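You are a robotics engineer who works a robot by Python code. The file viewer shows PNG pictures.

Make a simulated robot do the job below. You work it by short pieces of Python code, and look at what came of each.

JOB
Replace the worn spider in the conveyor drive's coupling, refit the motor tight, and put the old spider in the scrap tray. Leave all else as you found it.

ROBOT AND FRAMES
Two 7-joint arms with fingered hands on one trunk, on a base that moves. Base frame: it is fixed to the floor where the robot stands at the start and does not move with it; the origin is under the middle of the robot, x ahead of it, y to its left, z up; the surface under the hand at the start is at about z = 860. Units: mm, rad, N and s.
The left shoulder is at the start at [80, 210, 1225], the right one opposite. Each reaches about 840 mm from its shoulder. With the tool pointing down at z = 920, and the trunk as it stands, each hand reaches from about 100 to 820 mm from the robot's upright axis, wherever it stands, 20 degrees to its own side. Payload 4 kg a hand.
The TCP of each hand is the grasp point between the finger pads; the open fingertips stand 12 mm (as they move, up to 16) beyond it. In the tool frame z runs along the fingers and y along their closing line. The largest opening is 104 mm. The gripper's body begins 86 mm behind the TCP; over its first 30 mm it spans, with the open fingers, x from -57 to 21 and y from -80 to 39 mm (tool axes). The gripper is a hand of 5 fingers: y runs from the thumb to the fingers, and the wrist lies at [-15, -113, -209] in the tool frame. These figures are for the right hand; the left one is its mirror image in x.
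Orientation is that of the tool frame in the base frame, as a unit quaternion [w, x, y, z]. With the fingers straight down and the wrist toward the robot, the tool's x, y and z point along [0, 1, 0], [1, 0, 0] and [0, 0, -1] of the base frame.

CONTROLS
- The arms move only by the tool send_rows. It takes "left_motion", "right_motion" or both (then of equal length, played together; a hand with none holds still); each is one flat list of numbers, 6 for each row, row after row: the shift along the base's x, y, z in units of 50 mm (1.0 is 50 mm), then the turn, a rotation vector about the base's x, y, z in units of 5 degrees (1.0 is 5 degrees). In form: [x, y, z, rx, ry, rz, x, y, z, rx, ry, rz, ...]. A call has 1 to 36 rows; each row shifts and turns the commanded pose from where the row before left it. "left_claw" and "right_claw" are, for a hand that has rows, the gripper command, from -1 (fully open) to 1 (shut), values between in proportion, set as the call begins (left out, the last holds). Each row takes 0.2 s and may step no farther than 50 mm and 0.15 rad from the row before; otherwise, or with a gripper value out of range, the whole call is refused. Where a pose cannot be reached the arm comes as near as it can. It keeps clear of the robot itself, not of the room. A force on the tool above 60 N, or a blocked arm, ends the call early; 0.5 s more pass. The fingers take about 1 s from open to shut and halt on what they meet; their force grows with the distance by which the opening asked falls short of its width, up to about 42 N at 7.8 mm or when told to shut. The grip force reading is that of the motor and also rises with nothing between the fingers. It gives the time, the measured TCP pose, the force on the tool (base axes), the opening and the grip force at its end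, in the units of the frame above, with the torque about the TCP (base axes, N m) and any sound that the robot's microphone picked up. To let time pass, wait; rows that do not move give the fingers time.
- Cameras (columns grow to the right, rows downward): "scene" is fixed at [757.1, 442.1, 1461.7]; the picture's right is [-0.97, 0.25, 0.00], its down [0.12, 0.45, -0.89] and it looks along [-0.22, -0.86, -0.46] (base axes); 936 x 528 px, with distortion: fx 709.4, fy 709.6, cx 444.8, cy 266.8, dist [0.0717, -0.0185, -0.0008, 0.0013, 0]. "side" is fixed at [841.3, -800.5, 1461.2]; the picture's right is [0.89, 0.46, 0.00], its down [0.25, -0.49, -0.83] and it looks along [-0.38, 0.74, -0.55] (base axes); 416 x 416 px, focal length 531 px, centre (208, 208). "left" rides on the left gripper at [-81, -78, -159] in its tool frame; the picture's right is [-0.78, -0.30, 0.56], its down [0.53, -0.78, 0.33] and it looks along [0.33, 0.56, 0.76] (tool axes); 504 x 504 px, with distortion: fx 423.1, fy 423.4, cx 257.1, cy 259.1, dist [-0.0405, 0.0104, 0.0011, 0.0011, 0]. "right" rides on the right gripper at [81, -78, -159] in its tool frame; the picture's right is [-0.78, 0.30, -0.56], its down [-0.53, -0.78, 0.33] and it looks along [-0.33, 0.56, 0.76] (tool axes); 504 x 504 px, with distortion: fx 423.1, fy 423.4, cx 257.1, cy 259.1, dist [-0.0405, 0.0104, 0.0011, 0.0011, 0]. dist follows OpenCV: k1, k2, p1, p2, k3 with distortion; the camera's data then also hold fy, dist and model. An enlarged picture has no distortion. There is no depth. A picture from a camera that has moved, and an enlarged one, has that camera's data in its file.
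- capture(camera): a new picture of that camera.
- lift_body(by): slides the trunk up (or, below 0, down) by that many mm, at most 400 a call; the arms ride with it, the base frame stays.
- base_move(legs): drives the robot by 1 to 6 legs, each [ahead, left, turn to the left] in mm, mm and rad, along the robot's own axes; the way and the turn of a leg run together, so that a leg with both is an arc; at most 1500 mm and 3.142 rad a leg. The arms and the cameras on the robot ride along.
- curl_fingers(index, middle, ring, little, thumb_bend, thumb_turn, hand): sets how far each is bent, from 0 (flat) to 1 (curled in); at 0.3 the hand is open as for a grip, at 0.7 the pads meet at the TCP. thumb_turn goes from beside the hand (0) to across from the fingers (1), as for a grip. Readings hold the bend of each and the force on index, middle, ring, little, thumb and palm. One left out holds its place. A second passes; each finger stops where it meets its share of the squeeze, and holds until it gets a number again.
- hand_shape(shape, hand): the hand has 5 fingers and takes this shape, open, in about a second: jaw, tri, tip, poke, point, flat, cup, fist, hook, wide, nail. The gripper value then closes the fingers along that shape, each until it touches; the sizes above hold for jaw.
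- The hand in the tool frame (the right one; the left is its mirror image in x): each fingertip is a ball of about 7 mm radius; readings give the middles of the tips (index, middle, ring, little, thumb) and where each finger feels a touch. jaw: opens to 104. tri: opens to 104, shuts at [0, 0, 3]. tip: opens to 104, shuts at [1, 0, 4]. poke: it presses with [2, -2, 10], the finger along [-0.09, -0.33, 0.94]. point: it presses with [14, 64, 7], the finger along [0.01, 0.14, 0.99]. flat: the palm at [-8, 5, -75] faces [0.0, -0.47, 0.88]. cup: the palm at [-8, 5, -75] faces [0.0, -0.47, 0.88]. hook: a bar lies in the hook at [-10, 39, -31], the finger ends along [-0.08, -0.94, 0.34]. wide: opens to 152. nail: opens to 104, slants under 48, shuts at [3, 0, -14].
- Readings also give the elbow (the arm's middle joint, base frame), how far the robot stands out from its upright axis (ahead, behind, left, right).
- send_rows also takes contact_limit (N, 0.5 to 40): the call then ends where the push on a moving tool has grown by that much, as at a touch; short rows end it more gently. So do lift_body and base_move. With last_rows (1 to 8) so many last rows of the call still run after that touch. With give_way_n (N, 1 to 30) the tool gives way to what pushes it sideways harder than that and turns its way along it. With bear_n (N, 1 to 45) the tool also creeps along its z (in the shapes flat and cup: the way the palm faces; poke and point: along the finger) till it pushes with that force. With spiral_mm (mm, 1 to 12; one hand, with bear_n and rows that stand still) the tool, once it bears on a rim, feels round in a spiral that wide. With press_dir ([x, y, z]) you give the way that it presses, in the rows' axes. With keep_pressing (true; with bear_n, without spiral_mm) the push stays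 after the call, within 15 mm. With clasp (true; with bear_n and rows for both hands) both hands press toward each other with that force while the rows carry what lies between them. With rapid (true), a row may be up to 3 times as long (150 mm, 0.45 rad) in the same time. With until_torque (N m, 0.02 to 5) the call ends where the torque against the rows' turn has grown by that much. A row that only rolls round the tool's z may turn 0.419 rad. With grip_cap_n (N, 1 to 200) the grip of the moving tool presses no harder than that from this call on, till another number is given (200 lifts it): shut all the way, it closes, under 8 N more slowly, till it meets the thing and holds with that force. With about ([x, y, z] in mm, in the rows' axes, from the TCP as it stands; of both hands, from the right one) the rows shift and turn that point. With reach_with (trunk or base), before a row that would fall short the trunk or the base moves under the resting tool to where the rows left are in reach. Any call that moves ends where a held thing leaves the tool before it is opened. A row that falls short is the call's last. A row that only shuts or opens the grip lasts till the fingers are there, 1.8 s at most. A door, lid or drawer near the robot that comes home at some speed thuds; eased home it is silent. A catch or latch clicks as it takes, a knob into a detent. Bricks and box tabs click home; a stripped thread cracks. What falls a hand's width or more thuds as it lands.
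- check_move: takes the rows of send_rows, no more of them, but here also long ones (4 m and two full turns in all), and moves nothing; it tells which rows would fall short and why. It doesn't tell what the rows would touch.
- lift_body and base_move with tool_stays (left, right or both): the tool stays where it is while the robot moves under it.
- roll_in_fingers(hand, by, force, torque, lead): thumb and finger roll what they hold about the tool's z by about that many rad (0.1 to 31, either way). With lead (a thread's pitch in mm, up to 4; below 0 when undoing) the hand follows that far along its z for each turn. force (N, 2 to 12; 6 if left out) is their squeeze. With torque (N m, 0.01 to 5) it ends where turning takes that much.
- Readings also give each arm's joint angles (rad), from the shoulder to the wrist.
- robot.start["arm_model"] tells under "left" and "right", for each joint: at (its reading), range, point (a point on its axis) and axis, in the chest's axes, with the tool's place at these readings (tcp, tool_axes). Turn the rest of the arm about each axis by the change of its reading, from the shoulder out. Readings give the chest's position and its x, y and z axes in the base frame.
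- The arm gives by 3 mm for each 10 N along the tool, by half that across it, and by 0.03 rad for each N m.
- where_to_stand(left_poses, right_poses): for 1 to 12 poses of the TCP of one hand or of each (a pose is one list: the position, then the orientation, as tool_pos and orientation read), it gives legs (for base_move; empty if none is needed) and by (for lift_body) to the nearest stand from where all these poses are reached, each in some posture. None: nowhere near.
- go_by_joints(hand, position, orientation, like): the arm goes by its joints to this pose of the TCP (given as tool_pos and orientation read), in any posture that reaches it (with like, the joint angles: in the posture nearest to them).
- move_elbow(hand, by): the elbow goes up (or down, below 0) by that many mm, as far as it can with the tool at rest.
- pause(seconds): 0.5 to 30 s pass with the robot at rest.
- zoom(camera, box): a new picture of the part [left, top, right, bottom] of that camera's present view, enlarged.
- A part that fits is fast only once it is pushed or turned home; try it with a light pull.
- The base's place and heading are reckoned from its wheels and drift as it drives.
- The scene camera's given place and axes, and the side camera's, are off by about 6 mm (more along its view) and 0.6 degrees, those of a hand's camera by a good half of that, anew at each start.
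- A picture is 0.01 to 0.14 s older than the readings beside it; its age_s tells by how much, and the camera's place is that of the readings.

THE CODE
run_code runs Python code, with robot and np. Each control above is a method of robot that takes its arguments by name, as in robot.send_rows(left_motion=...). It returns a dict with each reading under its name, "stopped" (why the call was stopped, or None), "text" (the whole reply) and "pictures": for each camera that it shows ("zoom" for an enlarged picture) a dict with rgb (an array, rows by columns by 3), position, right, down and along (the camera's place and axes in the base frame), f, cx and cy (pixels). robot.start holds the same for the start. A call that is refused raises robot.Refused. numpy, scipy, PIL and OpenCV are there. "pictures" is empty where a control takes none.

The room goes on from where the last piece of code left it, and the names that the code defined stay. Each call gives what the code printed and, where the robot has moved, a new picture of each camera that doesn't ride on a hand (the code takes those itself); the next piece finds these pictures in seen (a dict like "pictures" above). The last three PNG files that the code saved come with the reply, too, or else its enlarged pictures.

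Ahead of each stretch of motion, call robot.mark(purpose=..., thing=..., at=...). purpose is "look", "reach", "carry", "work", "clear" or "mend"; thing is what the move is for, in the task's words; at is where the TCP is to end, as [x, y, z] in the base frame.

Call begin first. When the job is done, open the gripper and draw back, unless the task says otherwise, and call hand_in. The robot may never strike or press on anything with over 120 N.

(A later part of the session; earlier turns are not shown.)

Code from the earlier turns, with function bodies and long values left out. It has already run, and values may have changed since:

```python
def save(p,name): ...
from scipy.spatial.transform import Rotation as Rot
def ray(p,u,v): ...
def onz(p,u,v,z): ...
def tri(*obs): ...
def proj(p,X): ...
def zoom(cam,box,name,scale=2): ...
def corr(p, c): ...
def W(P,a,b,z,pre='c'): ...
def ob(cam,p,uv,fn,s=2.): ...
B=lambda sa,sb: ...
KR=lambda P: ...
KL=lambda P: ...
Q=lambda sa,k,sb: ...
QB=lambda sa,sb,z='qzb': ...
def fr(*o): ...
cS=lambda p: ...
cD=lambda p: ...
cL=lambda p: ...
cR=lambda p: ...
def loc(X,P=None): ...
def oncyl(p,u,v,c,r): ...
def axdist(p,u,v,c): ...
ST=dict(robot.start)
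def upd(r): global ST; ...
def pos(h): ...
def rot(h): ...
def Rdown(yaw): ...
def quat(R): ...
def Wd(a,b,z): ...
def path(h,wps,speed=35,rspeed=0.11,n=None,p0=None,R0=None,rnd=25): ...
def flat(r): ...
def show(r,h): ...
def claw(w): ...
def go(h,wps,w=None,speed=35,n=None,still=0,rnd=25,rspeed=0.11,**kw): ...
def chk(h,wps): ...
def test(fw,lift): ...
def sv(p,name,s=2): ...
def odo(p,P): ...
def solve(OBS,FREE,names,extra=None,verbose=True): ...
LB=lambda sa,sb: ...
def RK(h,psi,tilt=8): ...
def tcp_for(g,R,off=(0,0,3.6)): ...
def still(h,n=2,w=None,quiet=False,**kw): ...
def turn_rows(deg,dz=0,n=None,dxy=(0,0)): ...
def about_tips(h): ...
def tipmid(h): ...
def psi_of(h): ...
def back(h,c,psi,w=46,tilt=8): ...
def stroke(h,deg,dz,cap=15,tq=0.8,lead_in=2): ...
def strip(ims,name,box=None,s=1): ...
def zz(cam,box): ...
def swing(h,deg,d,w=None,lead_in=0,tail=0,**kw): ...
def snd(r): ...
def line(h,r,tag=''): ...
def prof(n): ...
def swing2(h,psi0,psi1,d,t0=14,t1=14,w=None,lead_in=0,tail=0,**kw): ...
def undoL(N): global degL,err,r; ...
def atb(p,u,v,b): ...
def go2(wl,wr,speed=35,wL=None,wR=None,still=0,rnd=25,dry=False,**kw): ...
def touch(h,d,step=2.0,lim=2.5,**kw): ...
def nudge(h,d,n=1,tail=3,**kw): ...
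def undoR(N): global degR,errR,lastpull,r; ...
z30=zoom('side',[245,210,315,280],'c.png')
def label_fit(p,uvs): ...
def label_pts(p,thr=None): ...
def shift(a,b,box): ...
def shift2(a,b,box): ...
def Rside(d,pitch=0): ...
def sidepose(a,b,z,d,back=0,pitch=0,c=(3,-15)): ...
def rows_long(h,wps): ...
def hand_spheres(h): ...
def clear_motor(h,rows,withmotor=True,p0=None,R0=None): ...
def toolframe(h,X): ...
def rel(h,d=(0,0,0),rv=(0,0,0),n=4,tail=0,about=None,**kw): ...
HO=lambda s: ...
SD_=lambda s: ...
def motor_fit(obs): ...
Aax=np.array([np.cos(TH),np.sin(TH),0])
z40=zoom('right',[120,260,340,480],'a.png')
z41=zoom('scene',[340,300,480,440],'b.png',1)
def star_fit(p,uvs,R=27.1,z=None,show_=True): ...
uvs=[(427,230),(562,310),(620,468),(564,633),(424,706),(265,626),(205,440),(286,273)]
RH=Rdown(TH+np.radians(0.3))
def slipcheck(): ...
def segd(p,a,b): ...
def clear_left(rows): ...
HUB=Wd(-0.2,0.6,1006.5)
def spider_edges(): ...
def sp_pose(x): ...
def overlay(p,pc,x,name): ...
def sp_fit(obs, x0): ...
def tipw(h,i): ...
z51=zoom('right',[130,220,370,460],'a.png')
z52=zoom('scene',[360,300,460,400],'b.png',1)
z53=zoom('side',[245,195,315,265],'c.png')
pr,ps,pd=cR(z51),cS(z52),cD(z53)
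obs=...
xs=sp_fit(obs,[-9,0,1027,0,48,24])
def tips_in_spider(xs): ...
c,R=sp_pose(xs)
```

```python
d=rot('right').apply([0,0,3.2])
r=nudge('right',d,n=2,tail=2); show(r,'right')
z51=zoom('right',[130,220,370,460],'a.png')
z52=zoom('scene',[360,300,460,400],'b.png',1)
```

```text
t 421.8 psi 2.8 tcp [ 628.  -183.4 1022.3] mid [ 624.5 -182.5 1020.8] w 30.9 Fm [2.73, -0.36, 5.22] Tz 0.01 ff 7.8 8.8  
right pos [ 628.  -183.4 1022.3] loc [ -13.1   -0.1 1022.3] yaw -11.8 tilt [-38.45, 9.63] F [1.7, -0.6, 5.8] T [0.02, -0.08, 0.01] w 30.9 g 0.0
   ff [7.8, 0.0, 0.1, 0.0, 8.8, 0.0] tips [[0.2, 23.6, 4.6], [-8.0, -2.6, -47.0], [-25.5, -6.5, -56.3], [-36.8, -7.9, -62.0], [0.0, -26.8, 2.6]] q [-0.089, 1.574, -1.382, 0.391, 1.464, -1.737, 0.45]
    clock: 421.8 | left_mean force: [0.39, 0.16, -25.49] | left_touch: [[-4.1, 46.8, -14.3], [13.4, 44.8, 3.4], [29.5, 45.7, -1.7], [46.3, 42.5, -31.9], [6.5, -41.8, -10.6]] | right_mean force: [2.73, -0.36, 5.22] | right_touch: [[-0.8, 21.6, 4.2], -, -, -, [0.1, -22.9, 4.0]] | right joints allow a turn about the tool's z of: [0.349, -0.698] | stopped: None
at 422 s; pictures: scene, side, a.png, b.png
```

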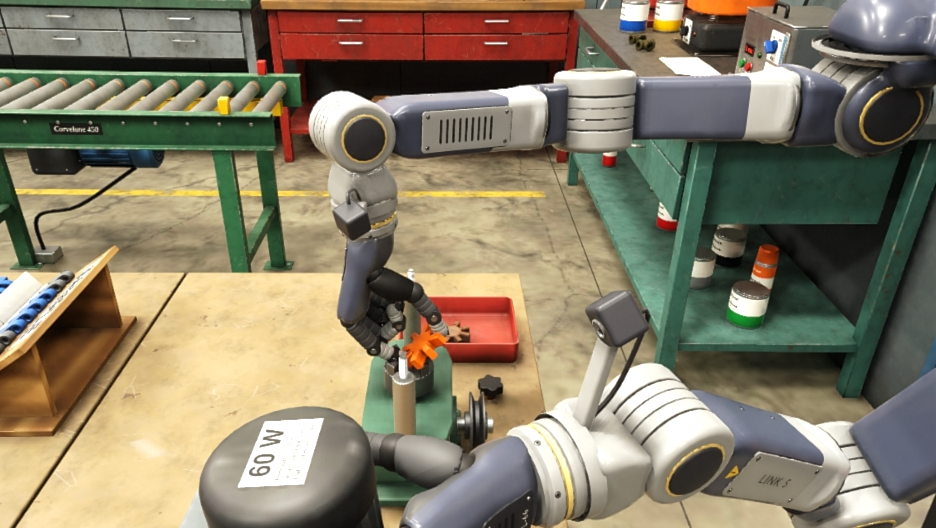

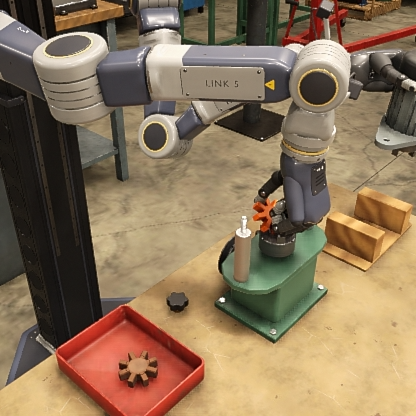

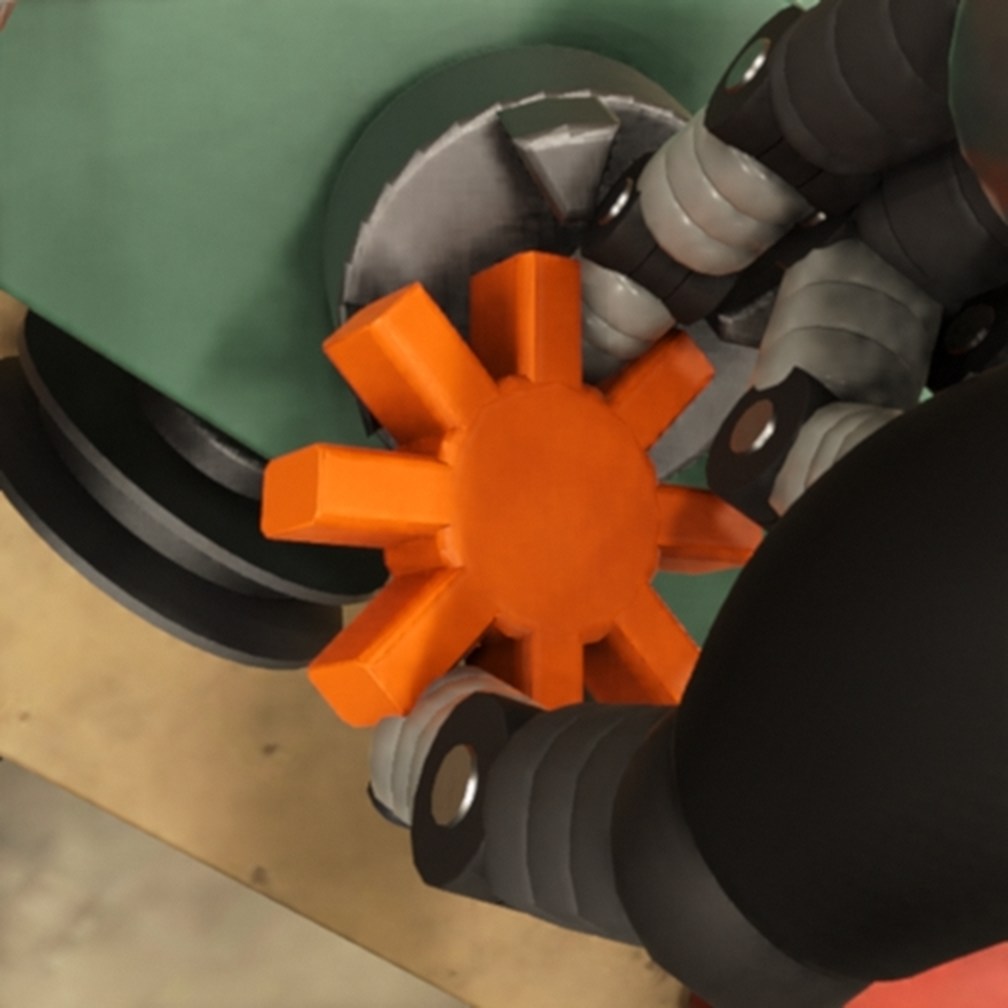

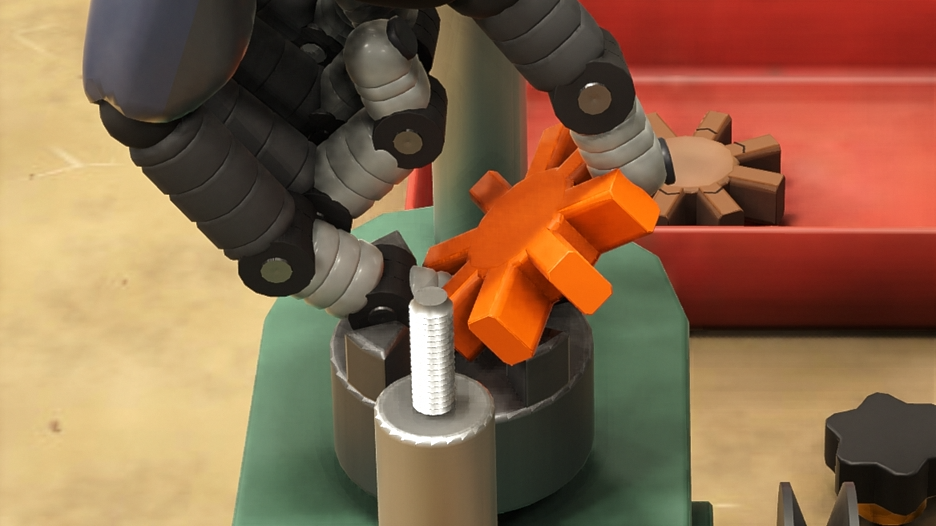

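```python
r=still('right',6,w=0,grip_cap_n=18)
z51=zoom('right',[130,220,370,460],'a.png')
```

```text
right pos [ 627.7 -182.8 1021.4] loc [ -13.6    0.5 1021.4] yaw -12.0 tilt [-38.28, 9.67] F [5.6, -0.6, 1.8] T [0.02, -0.09, -0.01] w 8.1 g 15.5
   ff [19.5, 0.1, 0.1, 0.0, 13.4, 0.0] tips [[-0.6, 18.7, 6.0], [-8.8, -3.4, -47.2], [-25.5, -6.5, -56.3], [-36.8, -7.9, -62.0], [-0.7, -28.8, 5.2]] q [-0.089, 1.574, -1.382, 0.389, 1.463, -1.735, 0.45]
    clock: 423.5 | left_mean force: [-0.14, -0.05, -25.56] | left_touch: [[-4.3, 46.6, -14.3], [13.5, 45.2, 2.6], [29.6, 45.7, -2.2], [45.9, 41.5, -31.9], [5.8, -41.8, -9.7]] | right_mean force: [3.75, -0.2, 4.71] | right_touch: [[0.6, 17.1, 5.3], -, -, -, [-1.1, -27.2, 3.4]] | right joints allow a turn about the tool's z of: [0.349, -0.698] | stopped: None
at 424 s; pictures: scene, side, a.png
```

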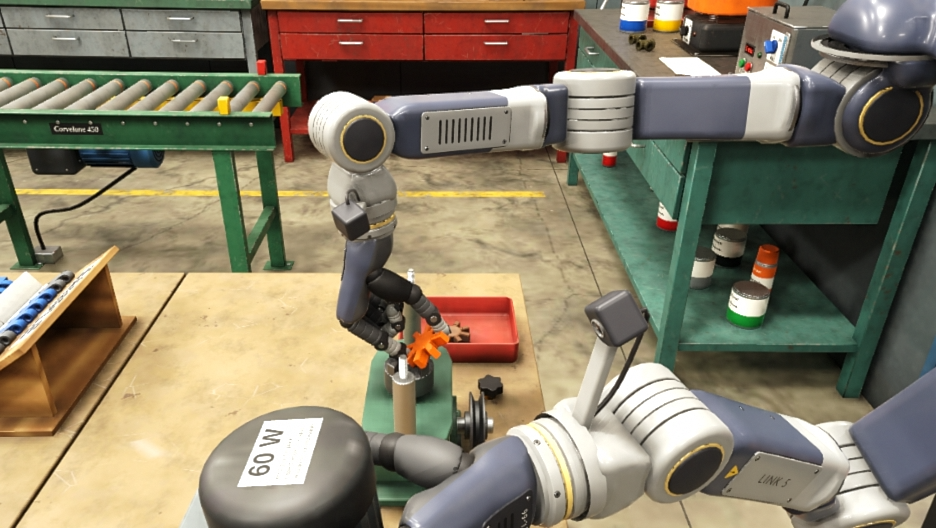

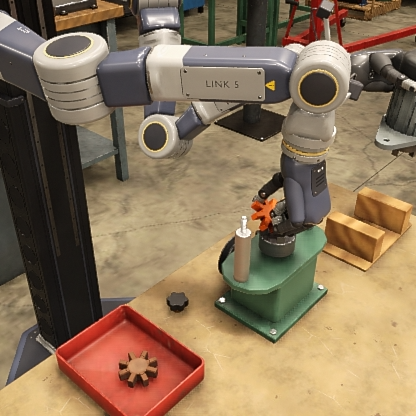

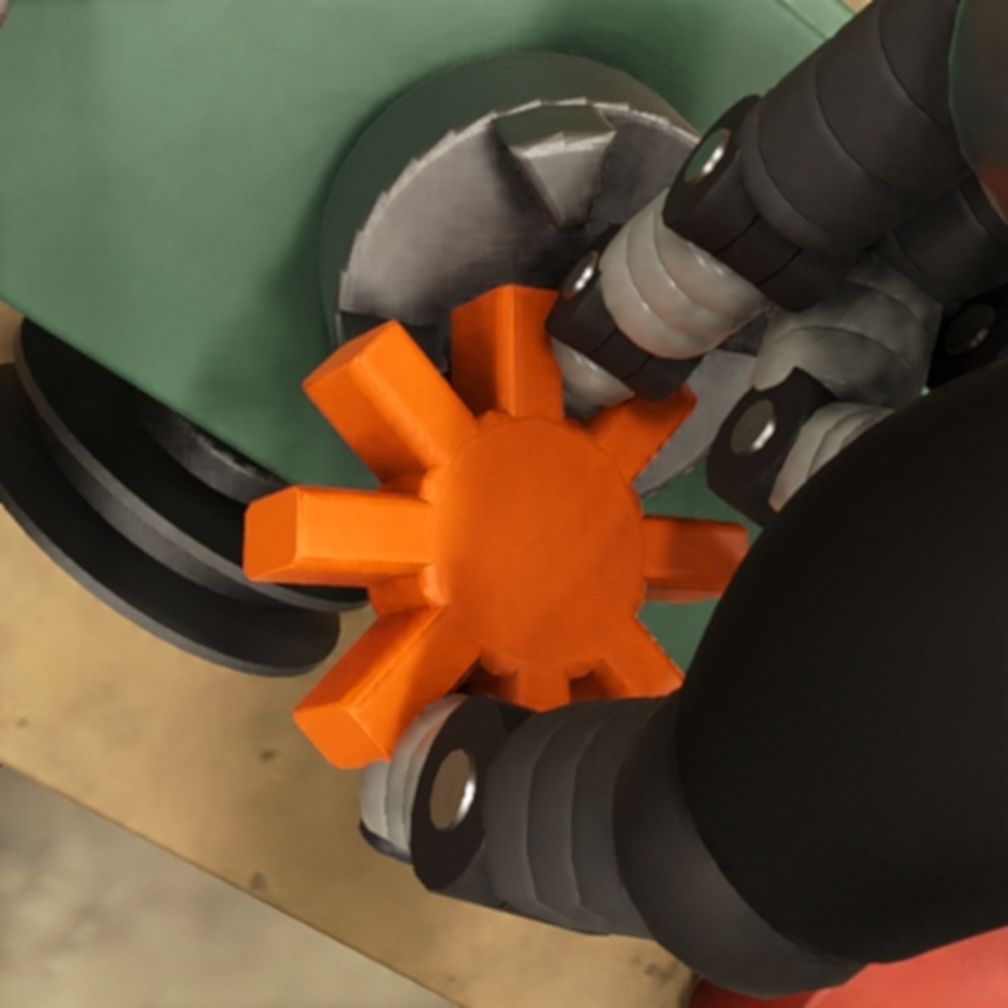

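```python
robot.mark(purpose='carry',thing='new spider',at=list(map(float,HUB+[0,0,4])))
off=(np.array(ST['right_fingertips'][0])+ST['right_fingertips'][4])/2
Rm=Rot.from_rotvec((RH*rot('right').inv()).as_rotvec()*0.15)*rot('right')
wr=[(tcp_for(tipmid('right')+[0,0,14],Rm,off),Rm),(tcp_for(Wd(-0.2,0.4,1027),RH,off),RH)]
r=go('right',wr,speed=8,rspeed=0.08,rnd=4,still=2); print(loc(tipmid('right'))); slipcheck()
z51=zoom('right',[130,220,370,460],'a.png')
z52=zoom('scene',[360,300,460,400],'b.png',1)
z53=zoom('side',[245,195,315,265],'c.png')
```

```text
right pos [ 642.9 -186.9 1031.2] loc [   2.2    0.4 1031.2] yaw -13.8 tilt [-0.34, -0.12] F [-0.2, 0.1, -0.6] T [-0.02, -0.03, 0.03] w 8.8 g 18.1
   ff [35.6, 0.0, 0.1, 0.1, 34.2, 0.0] tips [[-0.2, 14.8, 5.6], [-7.9, -2.6, -59.1], [-24.9, -4.3, -66.0], [-37.0, -6.5, -71.3], [-1.0, -26.6, 3.9]] q [0.318, 1.574, -1.534, 1.412, 0.99, -1.316, 1.145]
    clock: 426.5 | left_mean force: [-0.09, -0.08, -25.91] | left_touch: [[-3.8, 47.5, -14.6], [12.8, 44.7, 3.1], [29.3, 45.3, -2.1], [46.1, 41.5, -31.4], [5.9, -42.3, -10.8]] | right_mean force: [-0.48, -0.4, -0.95] | right_touch: [[1.9, 13.1, 5.3], -, -, -, [0.4, -25.7, 3.0]] | right joints allow a turn about the tool's z of: [1.745, -2.094] | stopped: None
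[  -3.8   -0.4 1026.5]
motor slip px (-28.5, 22.7) t 426.5 [22.6, 13.0, 6.6, 9.8, 49.4, 0.1]
at 427 s; pictures: scene, side, a.png, b.png, c.png
```

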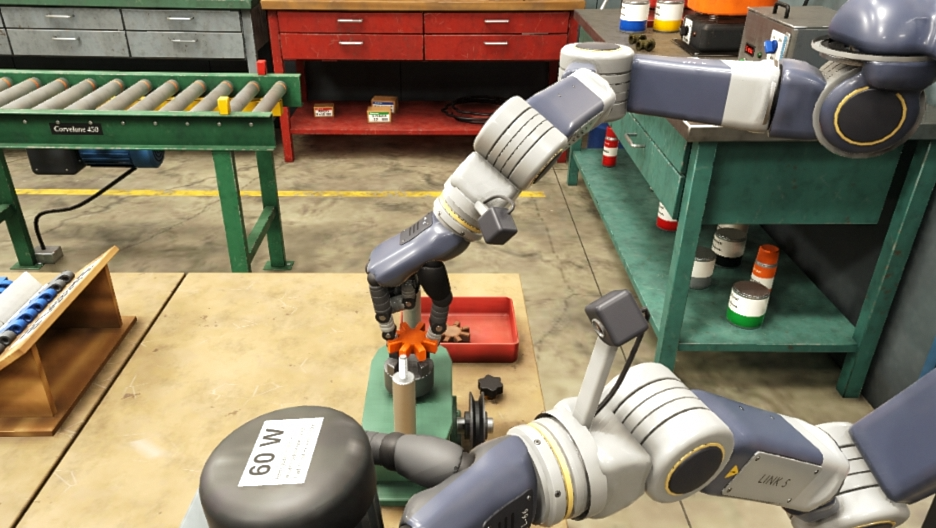

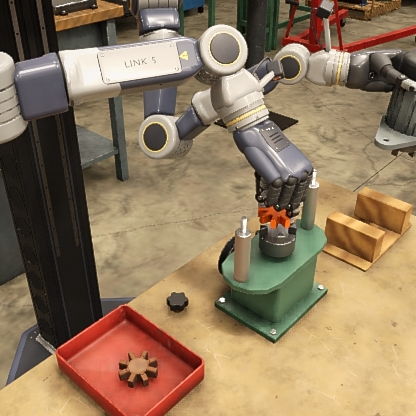

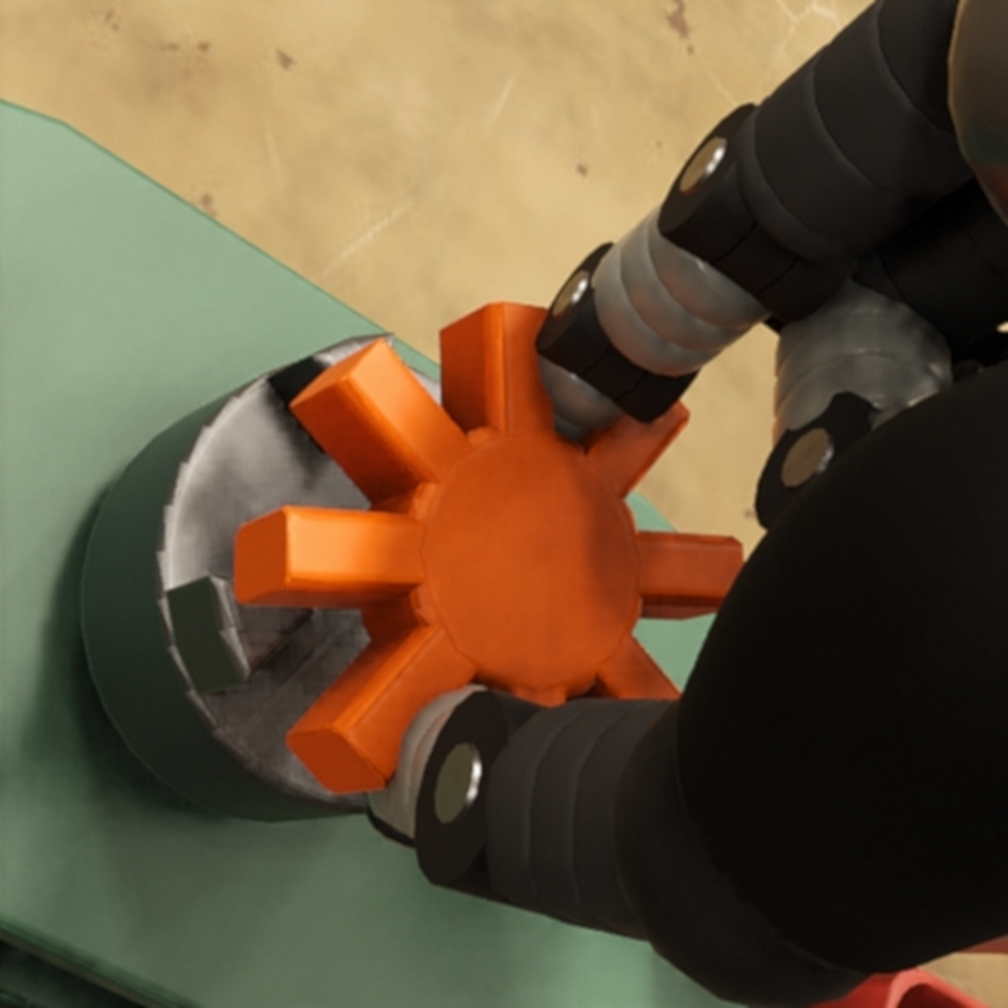

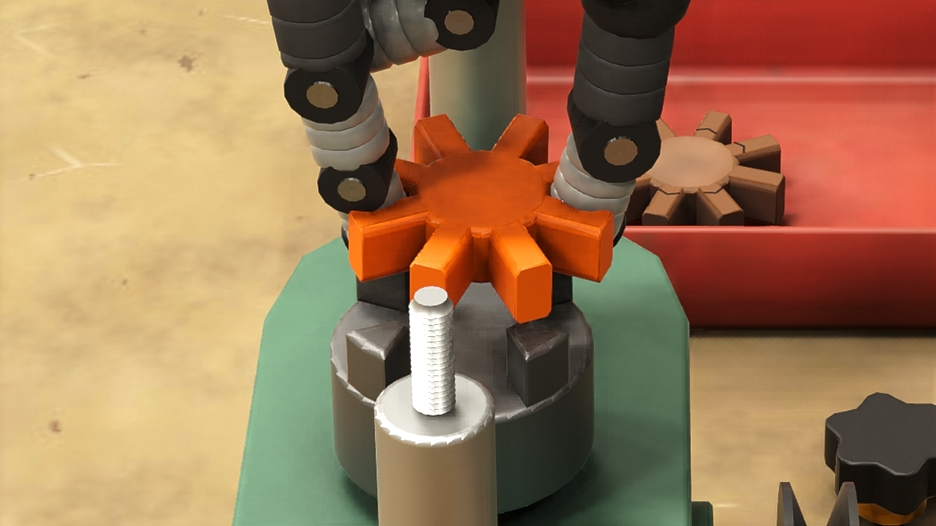

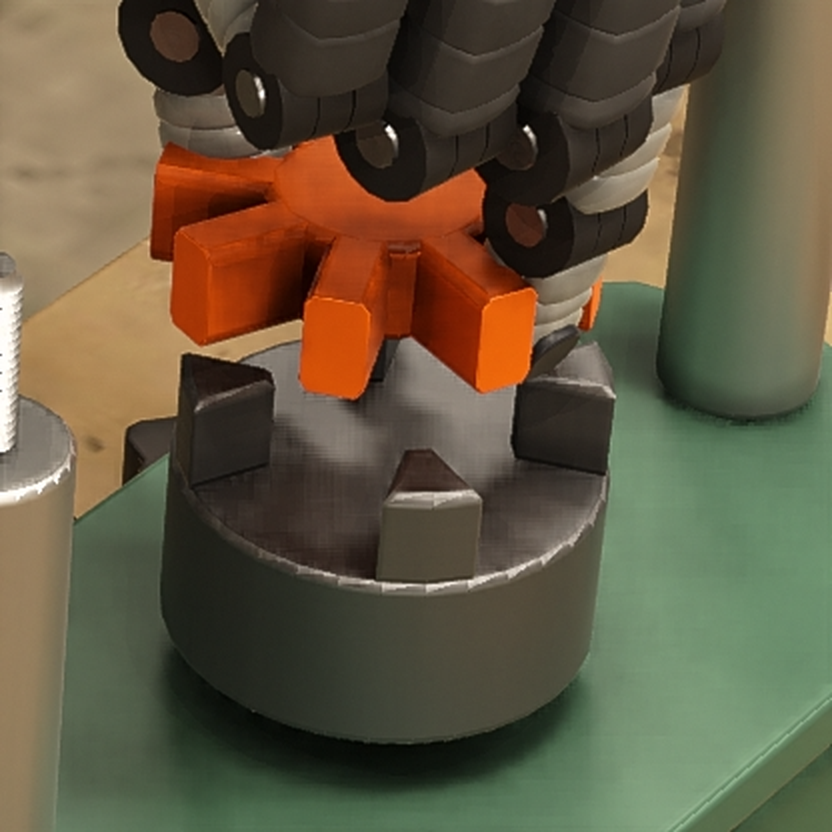

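```python
pr,ps,pd=cR(z51),cS(z52),cD(z53)
obs=[(pr,(530,562),'c'),(ps,(482,191),'c')]+[(pr,uv,0) for uv in [(525,304),(741,555),(343,742),(289,540),(367,355)]]+[(ps,uv,0) for uv in [(432,117),(532,117),(355,220),(430,265),(534,264),(608,218)]]+[(pd,uv,0) for uv in [(192,236),(337,298),(508,292)]]
xs=sp_fit(obs,[-4,0,1032,0,0,23])
xs2=sp_fit([o for o in obs if o[0] is not pr],[-4,0,1032,0,0,23])
overlay(z51,pr,xs,'a.png');overlay(z52,ps,xs,'b.png');overlay(z53,pd,xs,'c.png'); tips_in_spider(xs)
ps0,pd0=cS(z41),cD(z30)
obs0=[(ps0,(463,204),'c')]+[(ps0,uv,0) for uv in [(431,157),(503,156),(380,184),(551,184),(374,229),(552,228),(494,257)]]+[(pd0,uv,0) for uv in [(345,308),(515,303)]]
xold=sp_fit(obs0,[0,0,1010,0,0,23])
xold2=sp_fit(obs0+[(cR(z40),uv,0) for uv in uvs],[0,0,1010,0,0,23])
```

```text
spider top centre [  -5.1   -0.3 1034.2] tilt a,b [-3.3 -1.8] spin 24.7 rms 4.5
spider top centre [  -5.1    0.1 1034.4] tilt a,b [-2.8 -0.9] spin 24.6 rms 1.0
index in spider [21.7  0.3 -9.3] thumb [-19.6   0.4  -6.1]
spider top centre [  -0.4    0.1 1009.9] tilt a,b [-0.2  0.4] spin 22.4 rms 1.2
spider top centre [  -0.4   -1.4 1009.8] tilt a,b [-0.5 -1.3] spin 23.4 rms 2.8
at 427 s; pictures: a.png, b.png, c.png
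```

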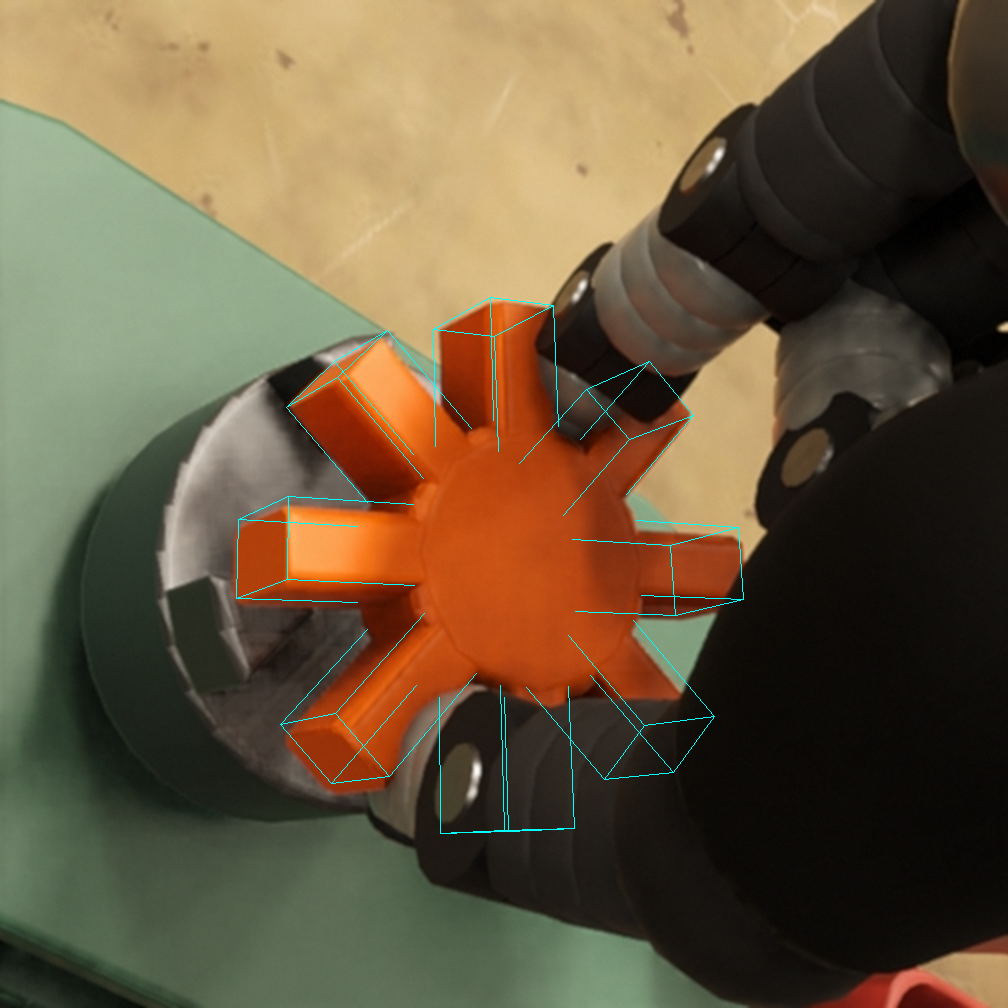

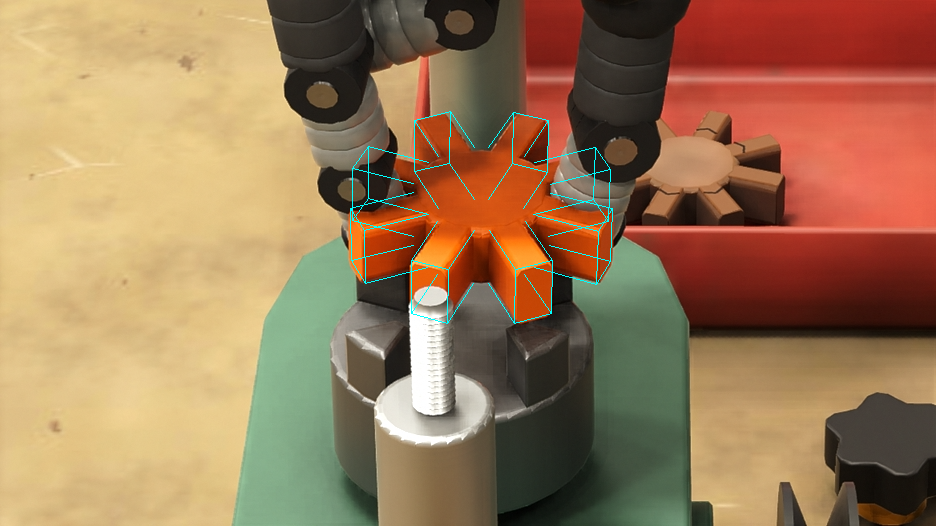

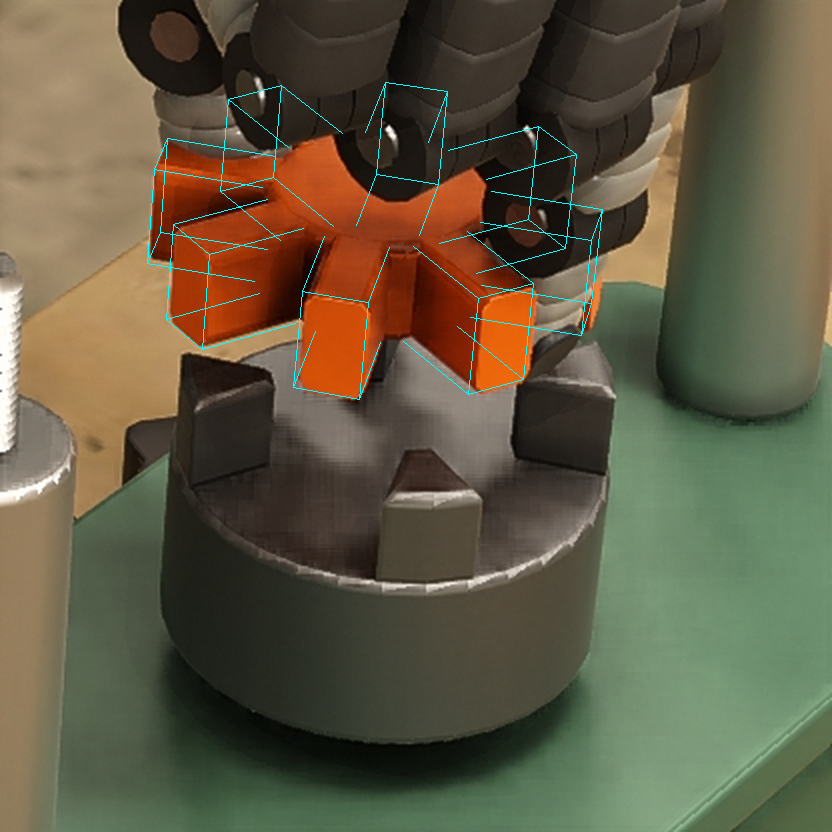

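```python
r=rel('right',(4.7,0,-9),(2.8,1.0,-2.2),n=4,tail=0,about=Wd(-4,0,1028))
z51=zoom('right',[130,220,370,460],'a.png')
z52=zoom('scene',[360,300,460,400],'b.png',1)
z53=zoom('side',[245,195,315,265],'c.png')
pr,ps,pd=cR(z51),cS(z52),cD(z53)
xt=[-0.4,0.1,1025.4,0,0,22.4]
overlay(z52,ps,xt,'b.png');overlay(z53,pd,xt,'c.png')
```

```text
right pos [ 647.2 -188.7 1022.4] loc [   6.8   -0.3 1022.4] yaw -16.1 tilt [-0.49, 2.93] F [-0.6, 0.4, -0.2] T [-0.01, -0.03, 0.04] w 8.8 g 18.4
   ff [36.0, 0.0, 0.0, 0.0, 34.3, 0.0] tips [[-0.2, 14.8, 5.6], [-7.9, -2.6, -59.1], [-24.9, -4.3, -66.0], [-37.0, -6.5, -71.3], [-1.0, -26.6, 3.9]] q [0.326, 1.553, -1.538, 1.393, 0.993, -1.285, 1.183]
    clock: 427.7 | left_touch: [[-4.3, 47.6, -13.9], [12.7, 44.9, 2.7], [29.1, 46.6, -2.5], [45.6, 42.0, -31.8], [6.3, -42.4, -9.8]] | right_touch: [[1.0, 13.6, 5.2], -, -, -, [0.1, -25.7, 3.7]] | right joints allow a turn about the tool's z of: [1.571, -2.094] | stopped: None
at 428 s; pictures: scene, side, a.png, b.png, c.png
```

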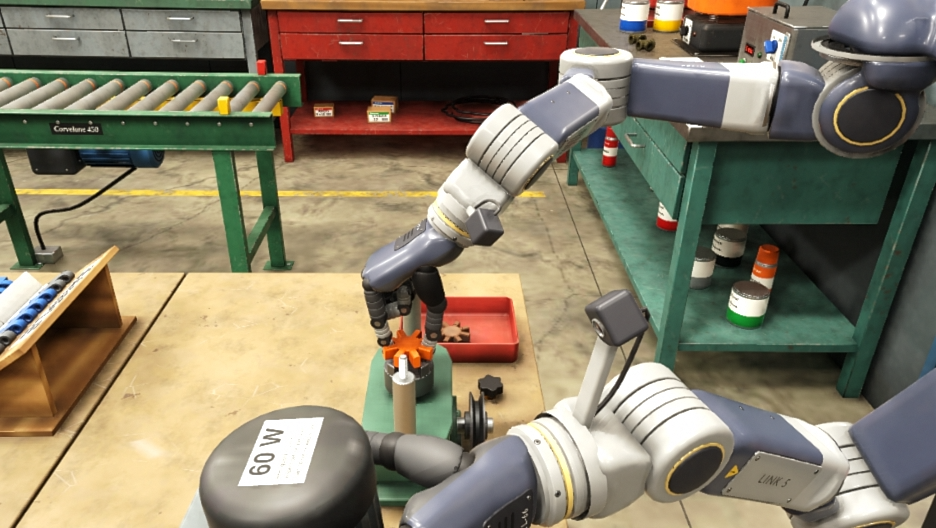

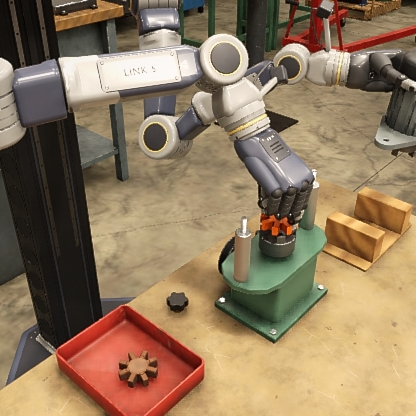

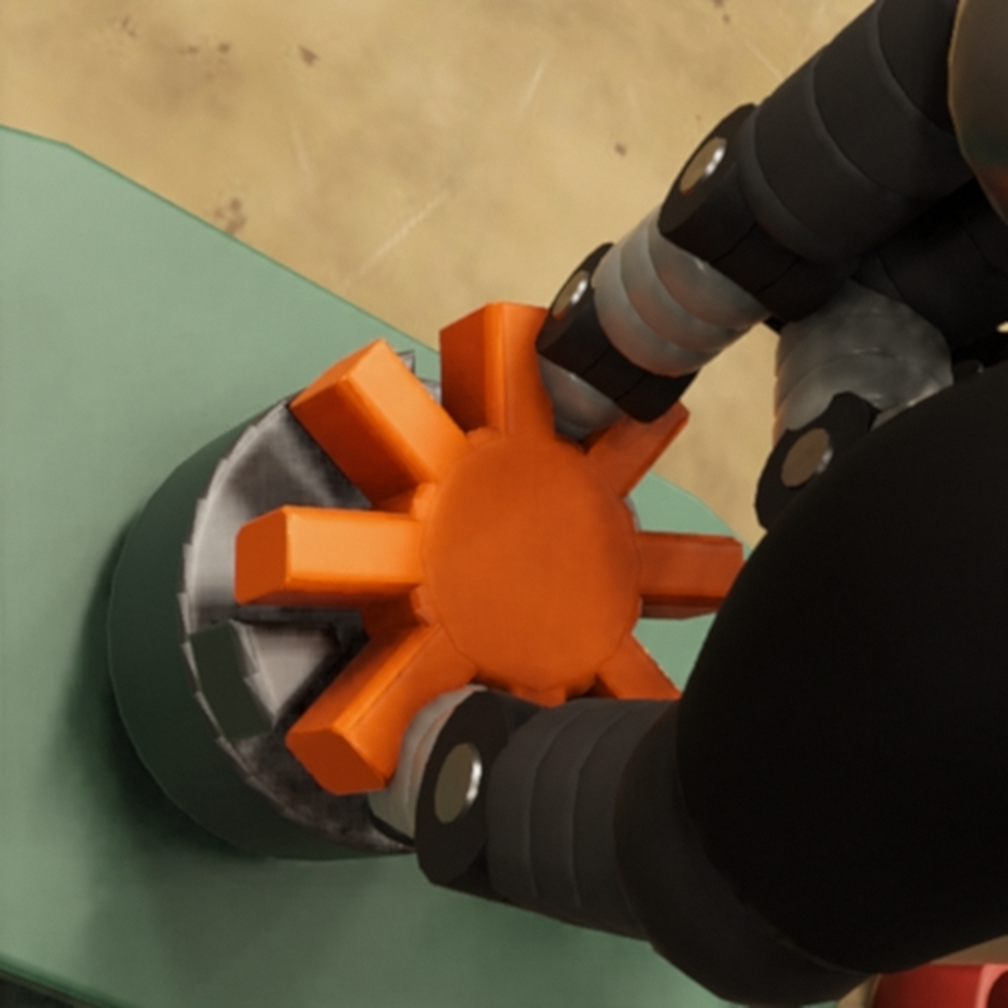

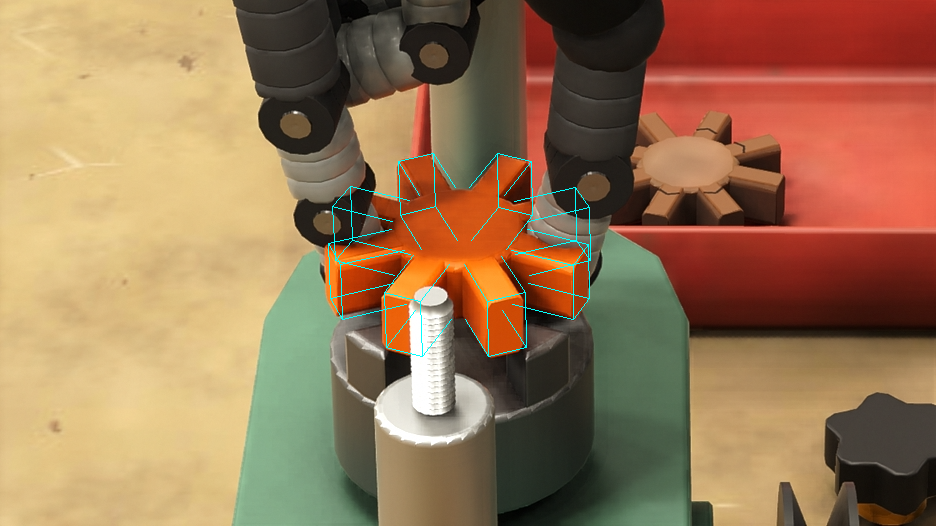

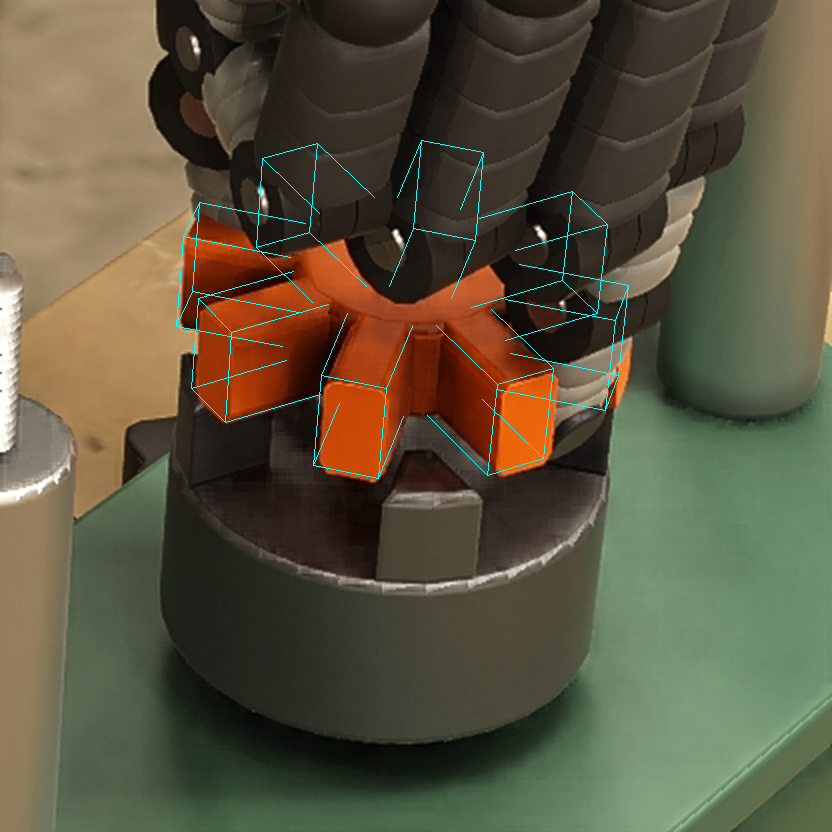

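```python
robot.mark(purpose='work',thing='new spider',at=list(map(float,pos('right')-[0,0,15])))
r=touch('right',np.array([0,0,-18.])-0.3*Aax,step=2,lim=9)
z51=zoom('right',[130,220,370,460],'a.png')
z52=zoom('scene',[360,300,460,400],'b.png',1)
z53=zoom('side',[245,195,315,265],'c.png')
pr,ps,pd=cR(z51),cS(z52),cD(z53)
xt=[-0.4,0.1,1009.9,0,0,22.4]
overlay(z52,ps,xt,'b.png');overlay(z53,pd,xt,'c.png'); slipcheck()
```

```text
right pos [ 647.7 -188.4 1009. ] loc [   7.2    0.1 1009. ] yaw -16.2 tilt [-0.11, 2.63] F [-0.5, -0.1, 2.2] T [-0.04, -0.03, 0.02] w 8.5 g 17.9
   ff [40.9, 0.0, 0.0, 0.1, 35.6, 0.0] tips [[0.9, 14.7, 5.6], [-7.9, -2.6, -59.1], [-24.9, -4.3, -66.0], [-37.0, -6.5, -71.3], [-1.0, -26.6, 3.9]] q [0.326, 1.524, -1.552, 1.393, 0.955, -1.269, 1.199]
    clock: 430.6 | left_touch: [[-4.1, 47.3, -14.2], [14.2, 45.4, 3.0], [28.6, 47.4, -1.6], [45.6, 41.5, -31.8], [6.3, -42.0, -10.3]] | right_touch: [[0.1, 13.0, 6.7], -, -, -, [-1.0, -25.7, 3.0]] | right joints allow a turn about the tool's z of: [1.571, -2.094] | stopped in row 10 (right hand): the force on the tool changed by as much as was asked; the commanded pose now lies on the row's line, as far along as the tool got | stopped: stopped in row 10 (right hand): the force on the tool changed by as much as was asked; the commanded pose now lies on the row's line, as far along as the tool got
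motor slip px (-28.7, 23.6) t 430.6 [22.5, 13.1, 6.7, 9.9, 49.3, 0.0]
at 431 s; pictures: scene, side, a.png, b.png, c.png
```

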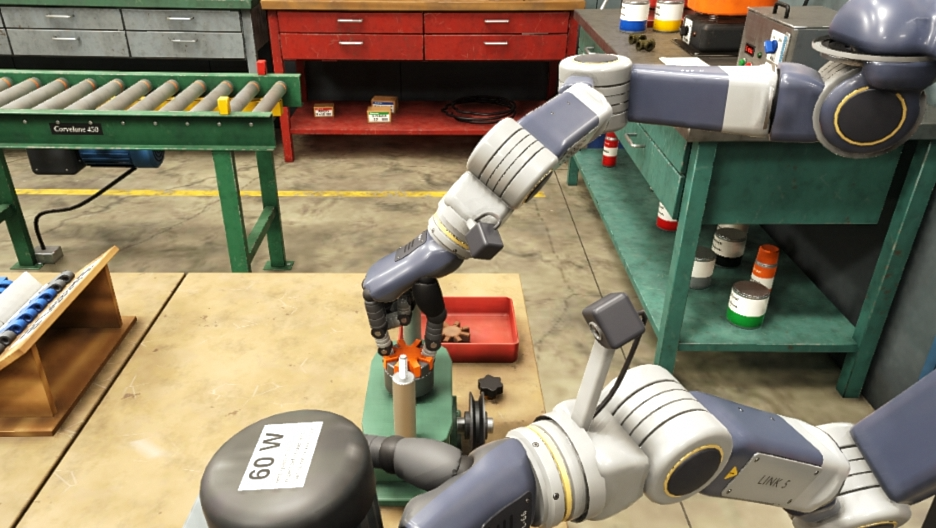

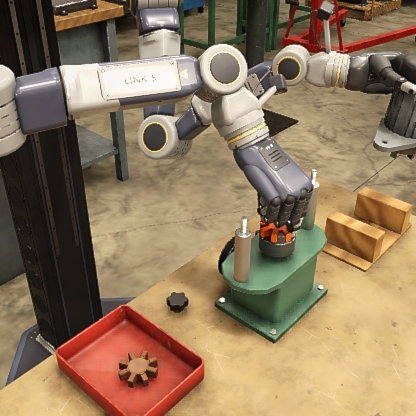

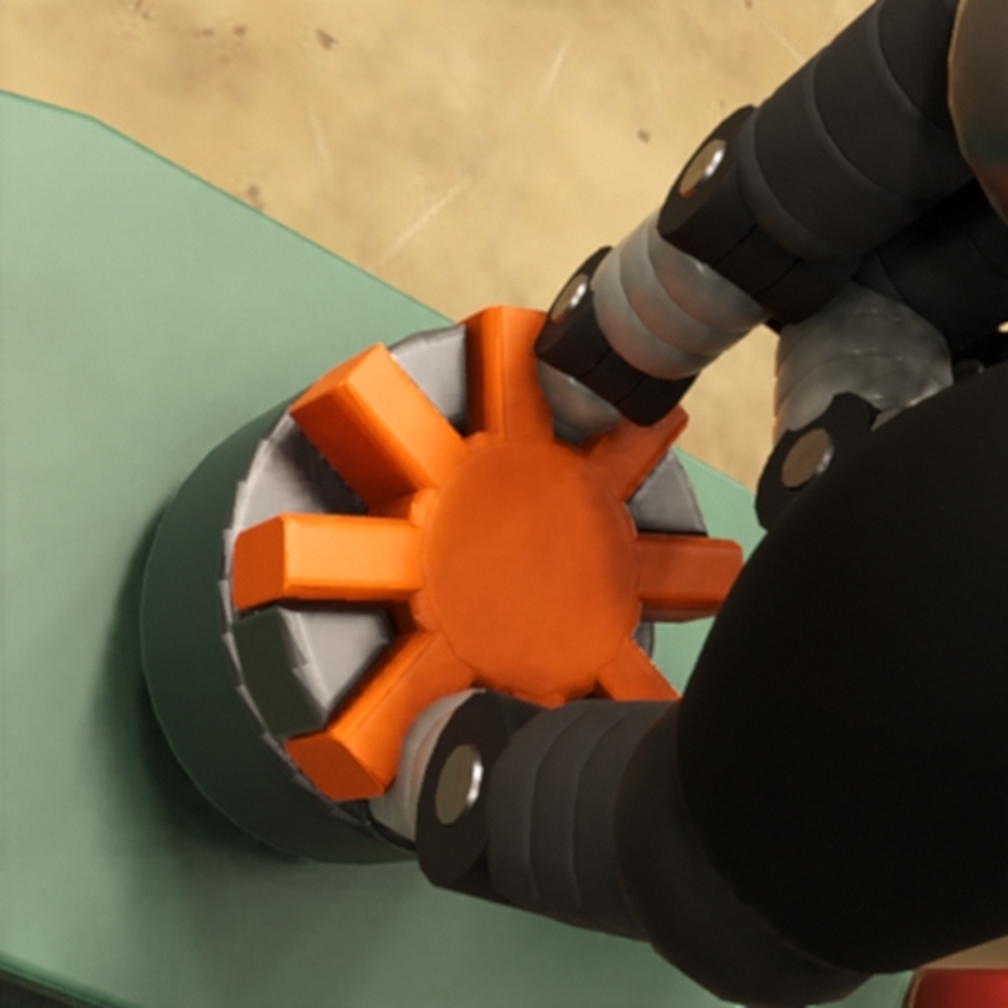

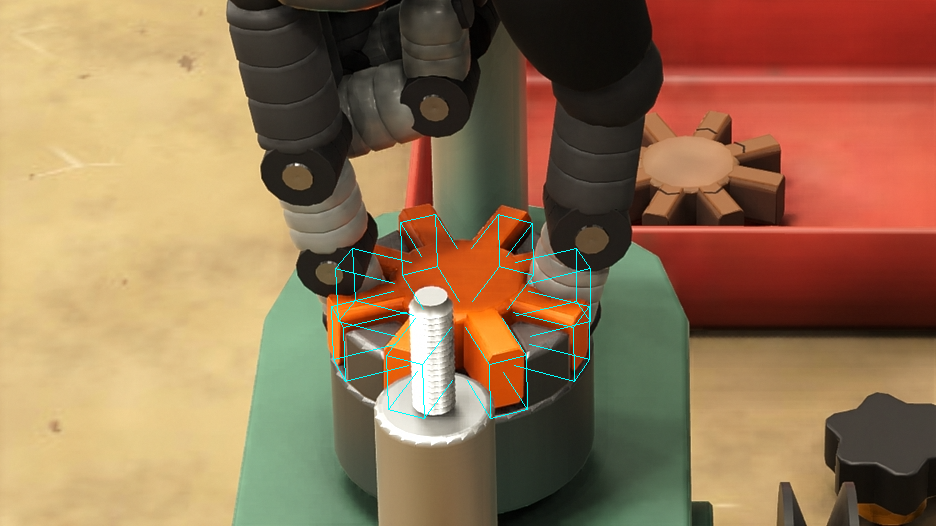

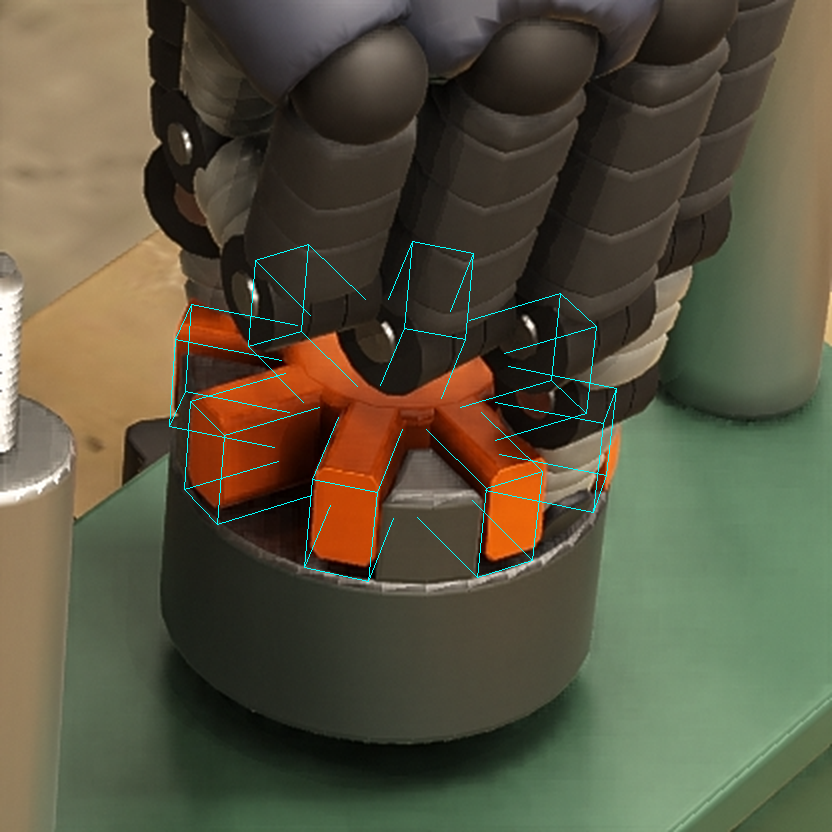

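```python
robot.mark(purpose='clear',thing='new spider',at=list(map(float,pos('right'))))
r=still('right',2,w=78)
z51=zoom('right',[130,220,370,460],'a.png')
z52=zoom('scene',[360,300,460,400],'b.png',1)
z53=zoom('side',[245,195,315,265],'c.png')
pr,ps,pd=cR(z51),cS(z52),cD(z53)
overlay(z52,ps,xt,'b.png');overlay(z53,pd,xt,'c.png'); slipcheck()
```

```text
right pos [ 647.3 -187.6 1007.3] loc [   6.6    0.8 1007.3] yaw -16.3 tilt [-0.41, 2.84] F [0.7, -0.7, 0.1] T [0.0, 0.03, -0.04] w 77.6 g 0.0
   ff [0.0, 0.0, 0.0, 0.1, 0.0, 0.0] tips [[-0.2, 46.6, 4.5], [-8.6, -4.0, -48.0], [-24.5, -7.8, -55.4], [-37.4, -8.8, -62.0], [0.1, -46.8, 3.0]] q [0.326, 1.524, -1.55, 1.391, 0.96, -1.271, 1.196]
    clock: 432.0 | left_mean force: [0.05, -0.04, -25.33] | left_touch: [[-3.6, 47.0, -15.5], [13.7, 44.7, 3.3], [28.6, 47.2, -2.1], [46.4, 41.0, -32.1], [5.9, -41.7, -10.2]] | right_mean force: [-0.47, -0.15, 0.66] | right joints allow a turn about the tool's z of: [1.571, -2.094] | stopped: None
motor slip px (-28.7, 23.6) t 432.0 [22.5, 13.1, 6.8, 9.9, 49.4, 0.0]
at 432 s; pictures: scene, side, a.png, b.png, c.png
```

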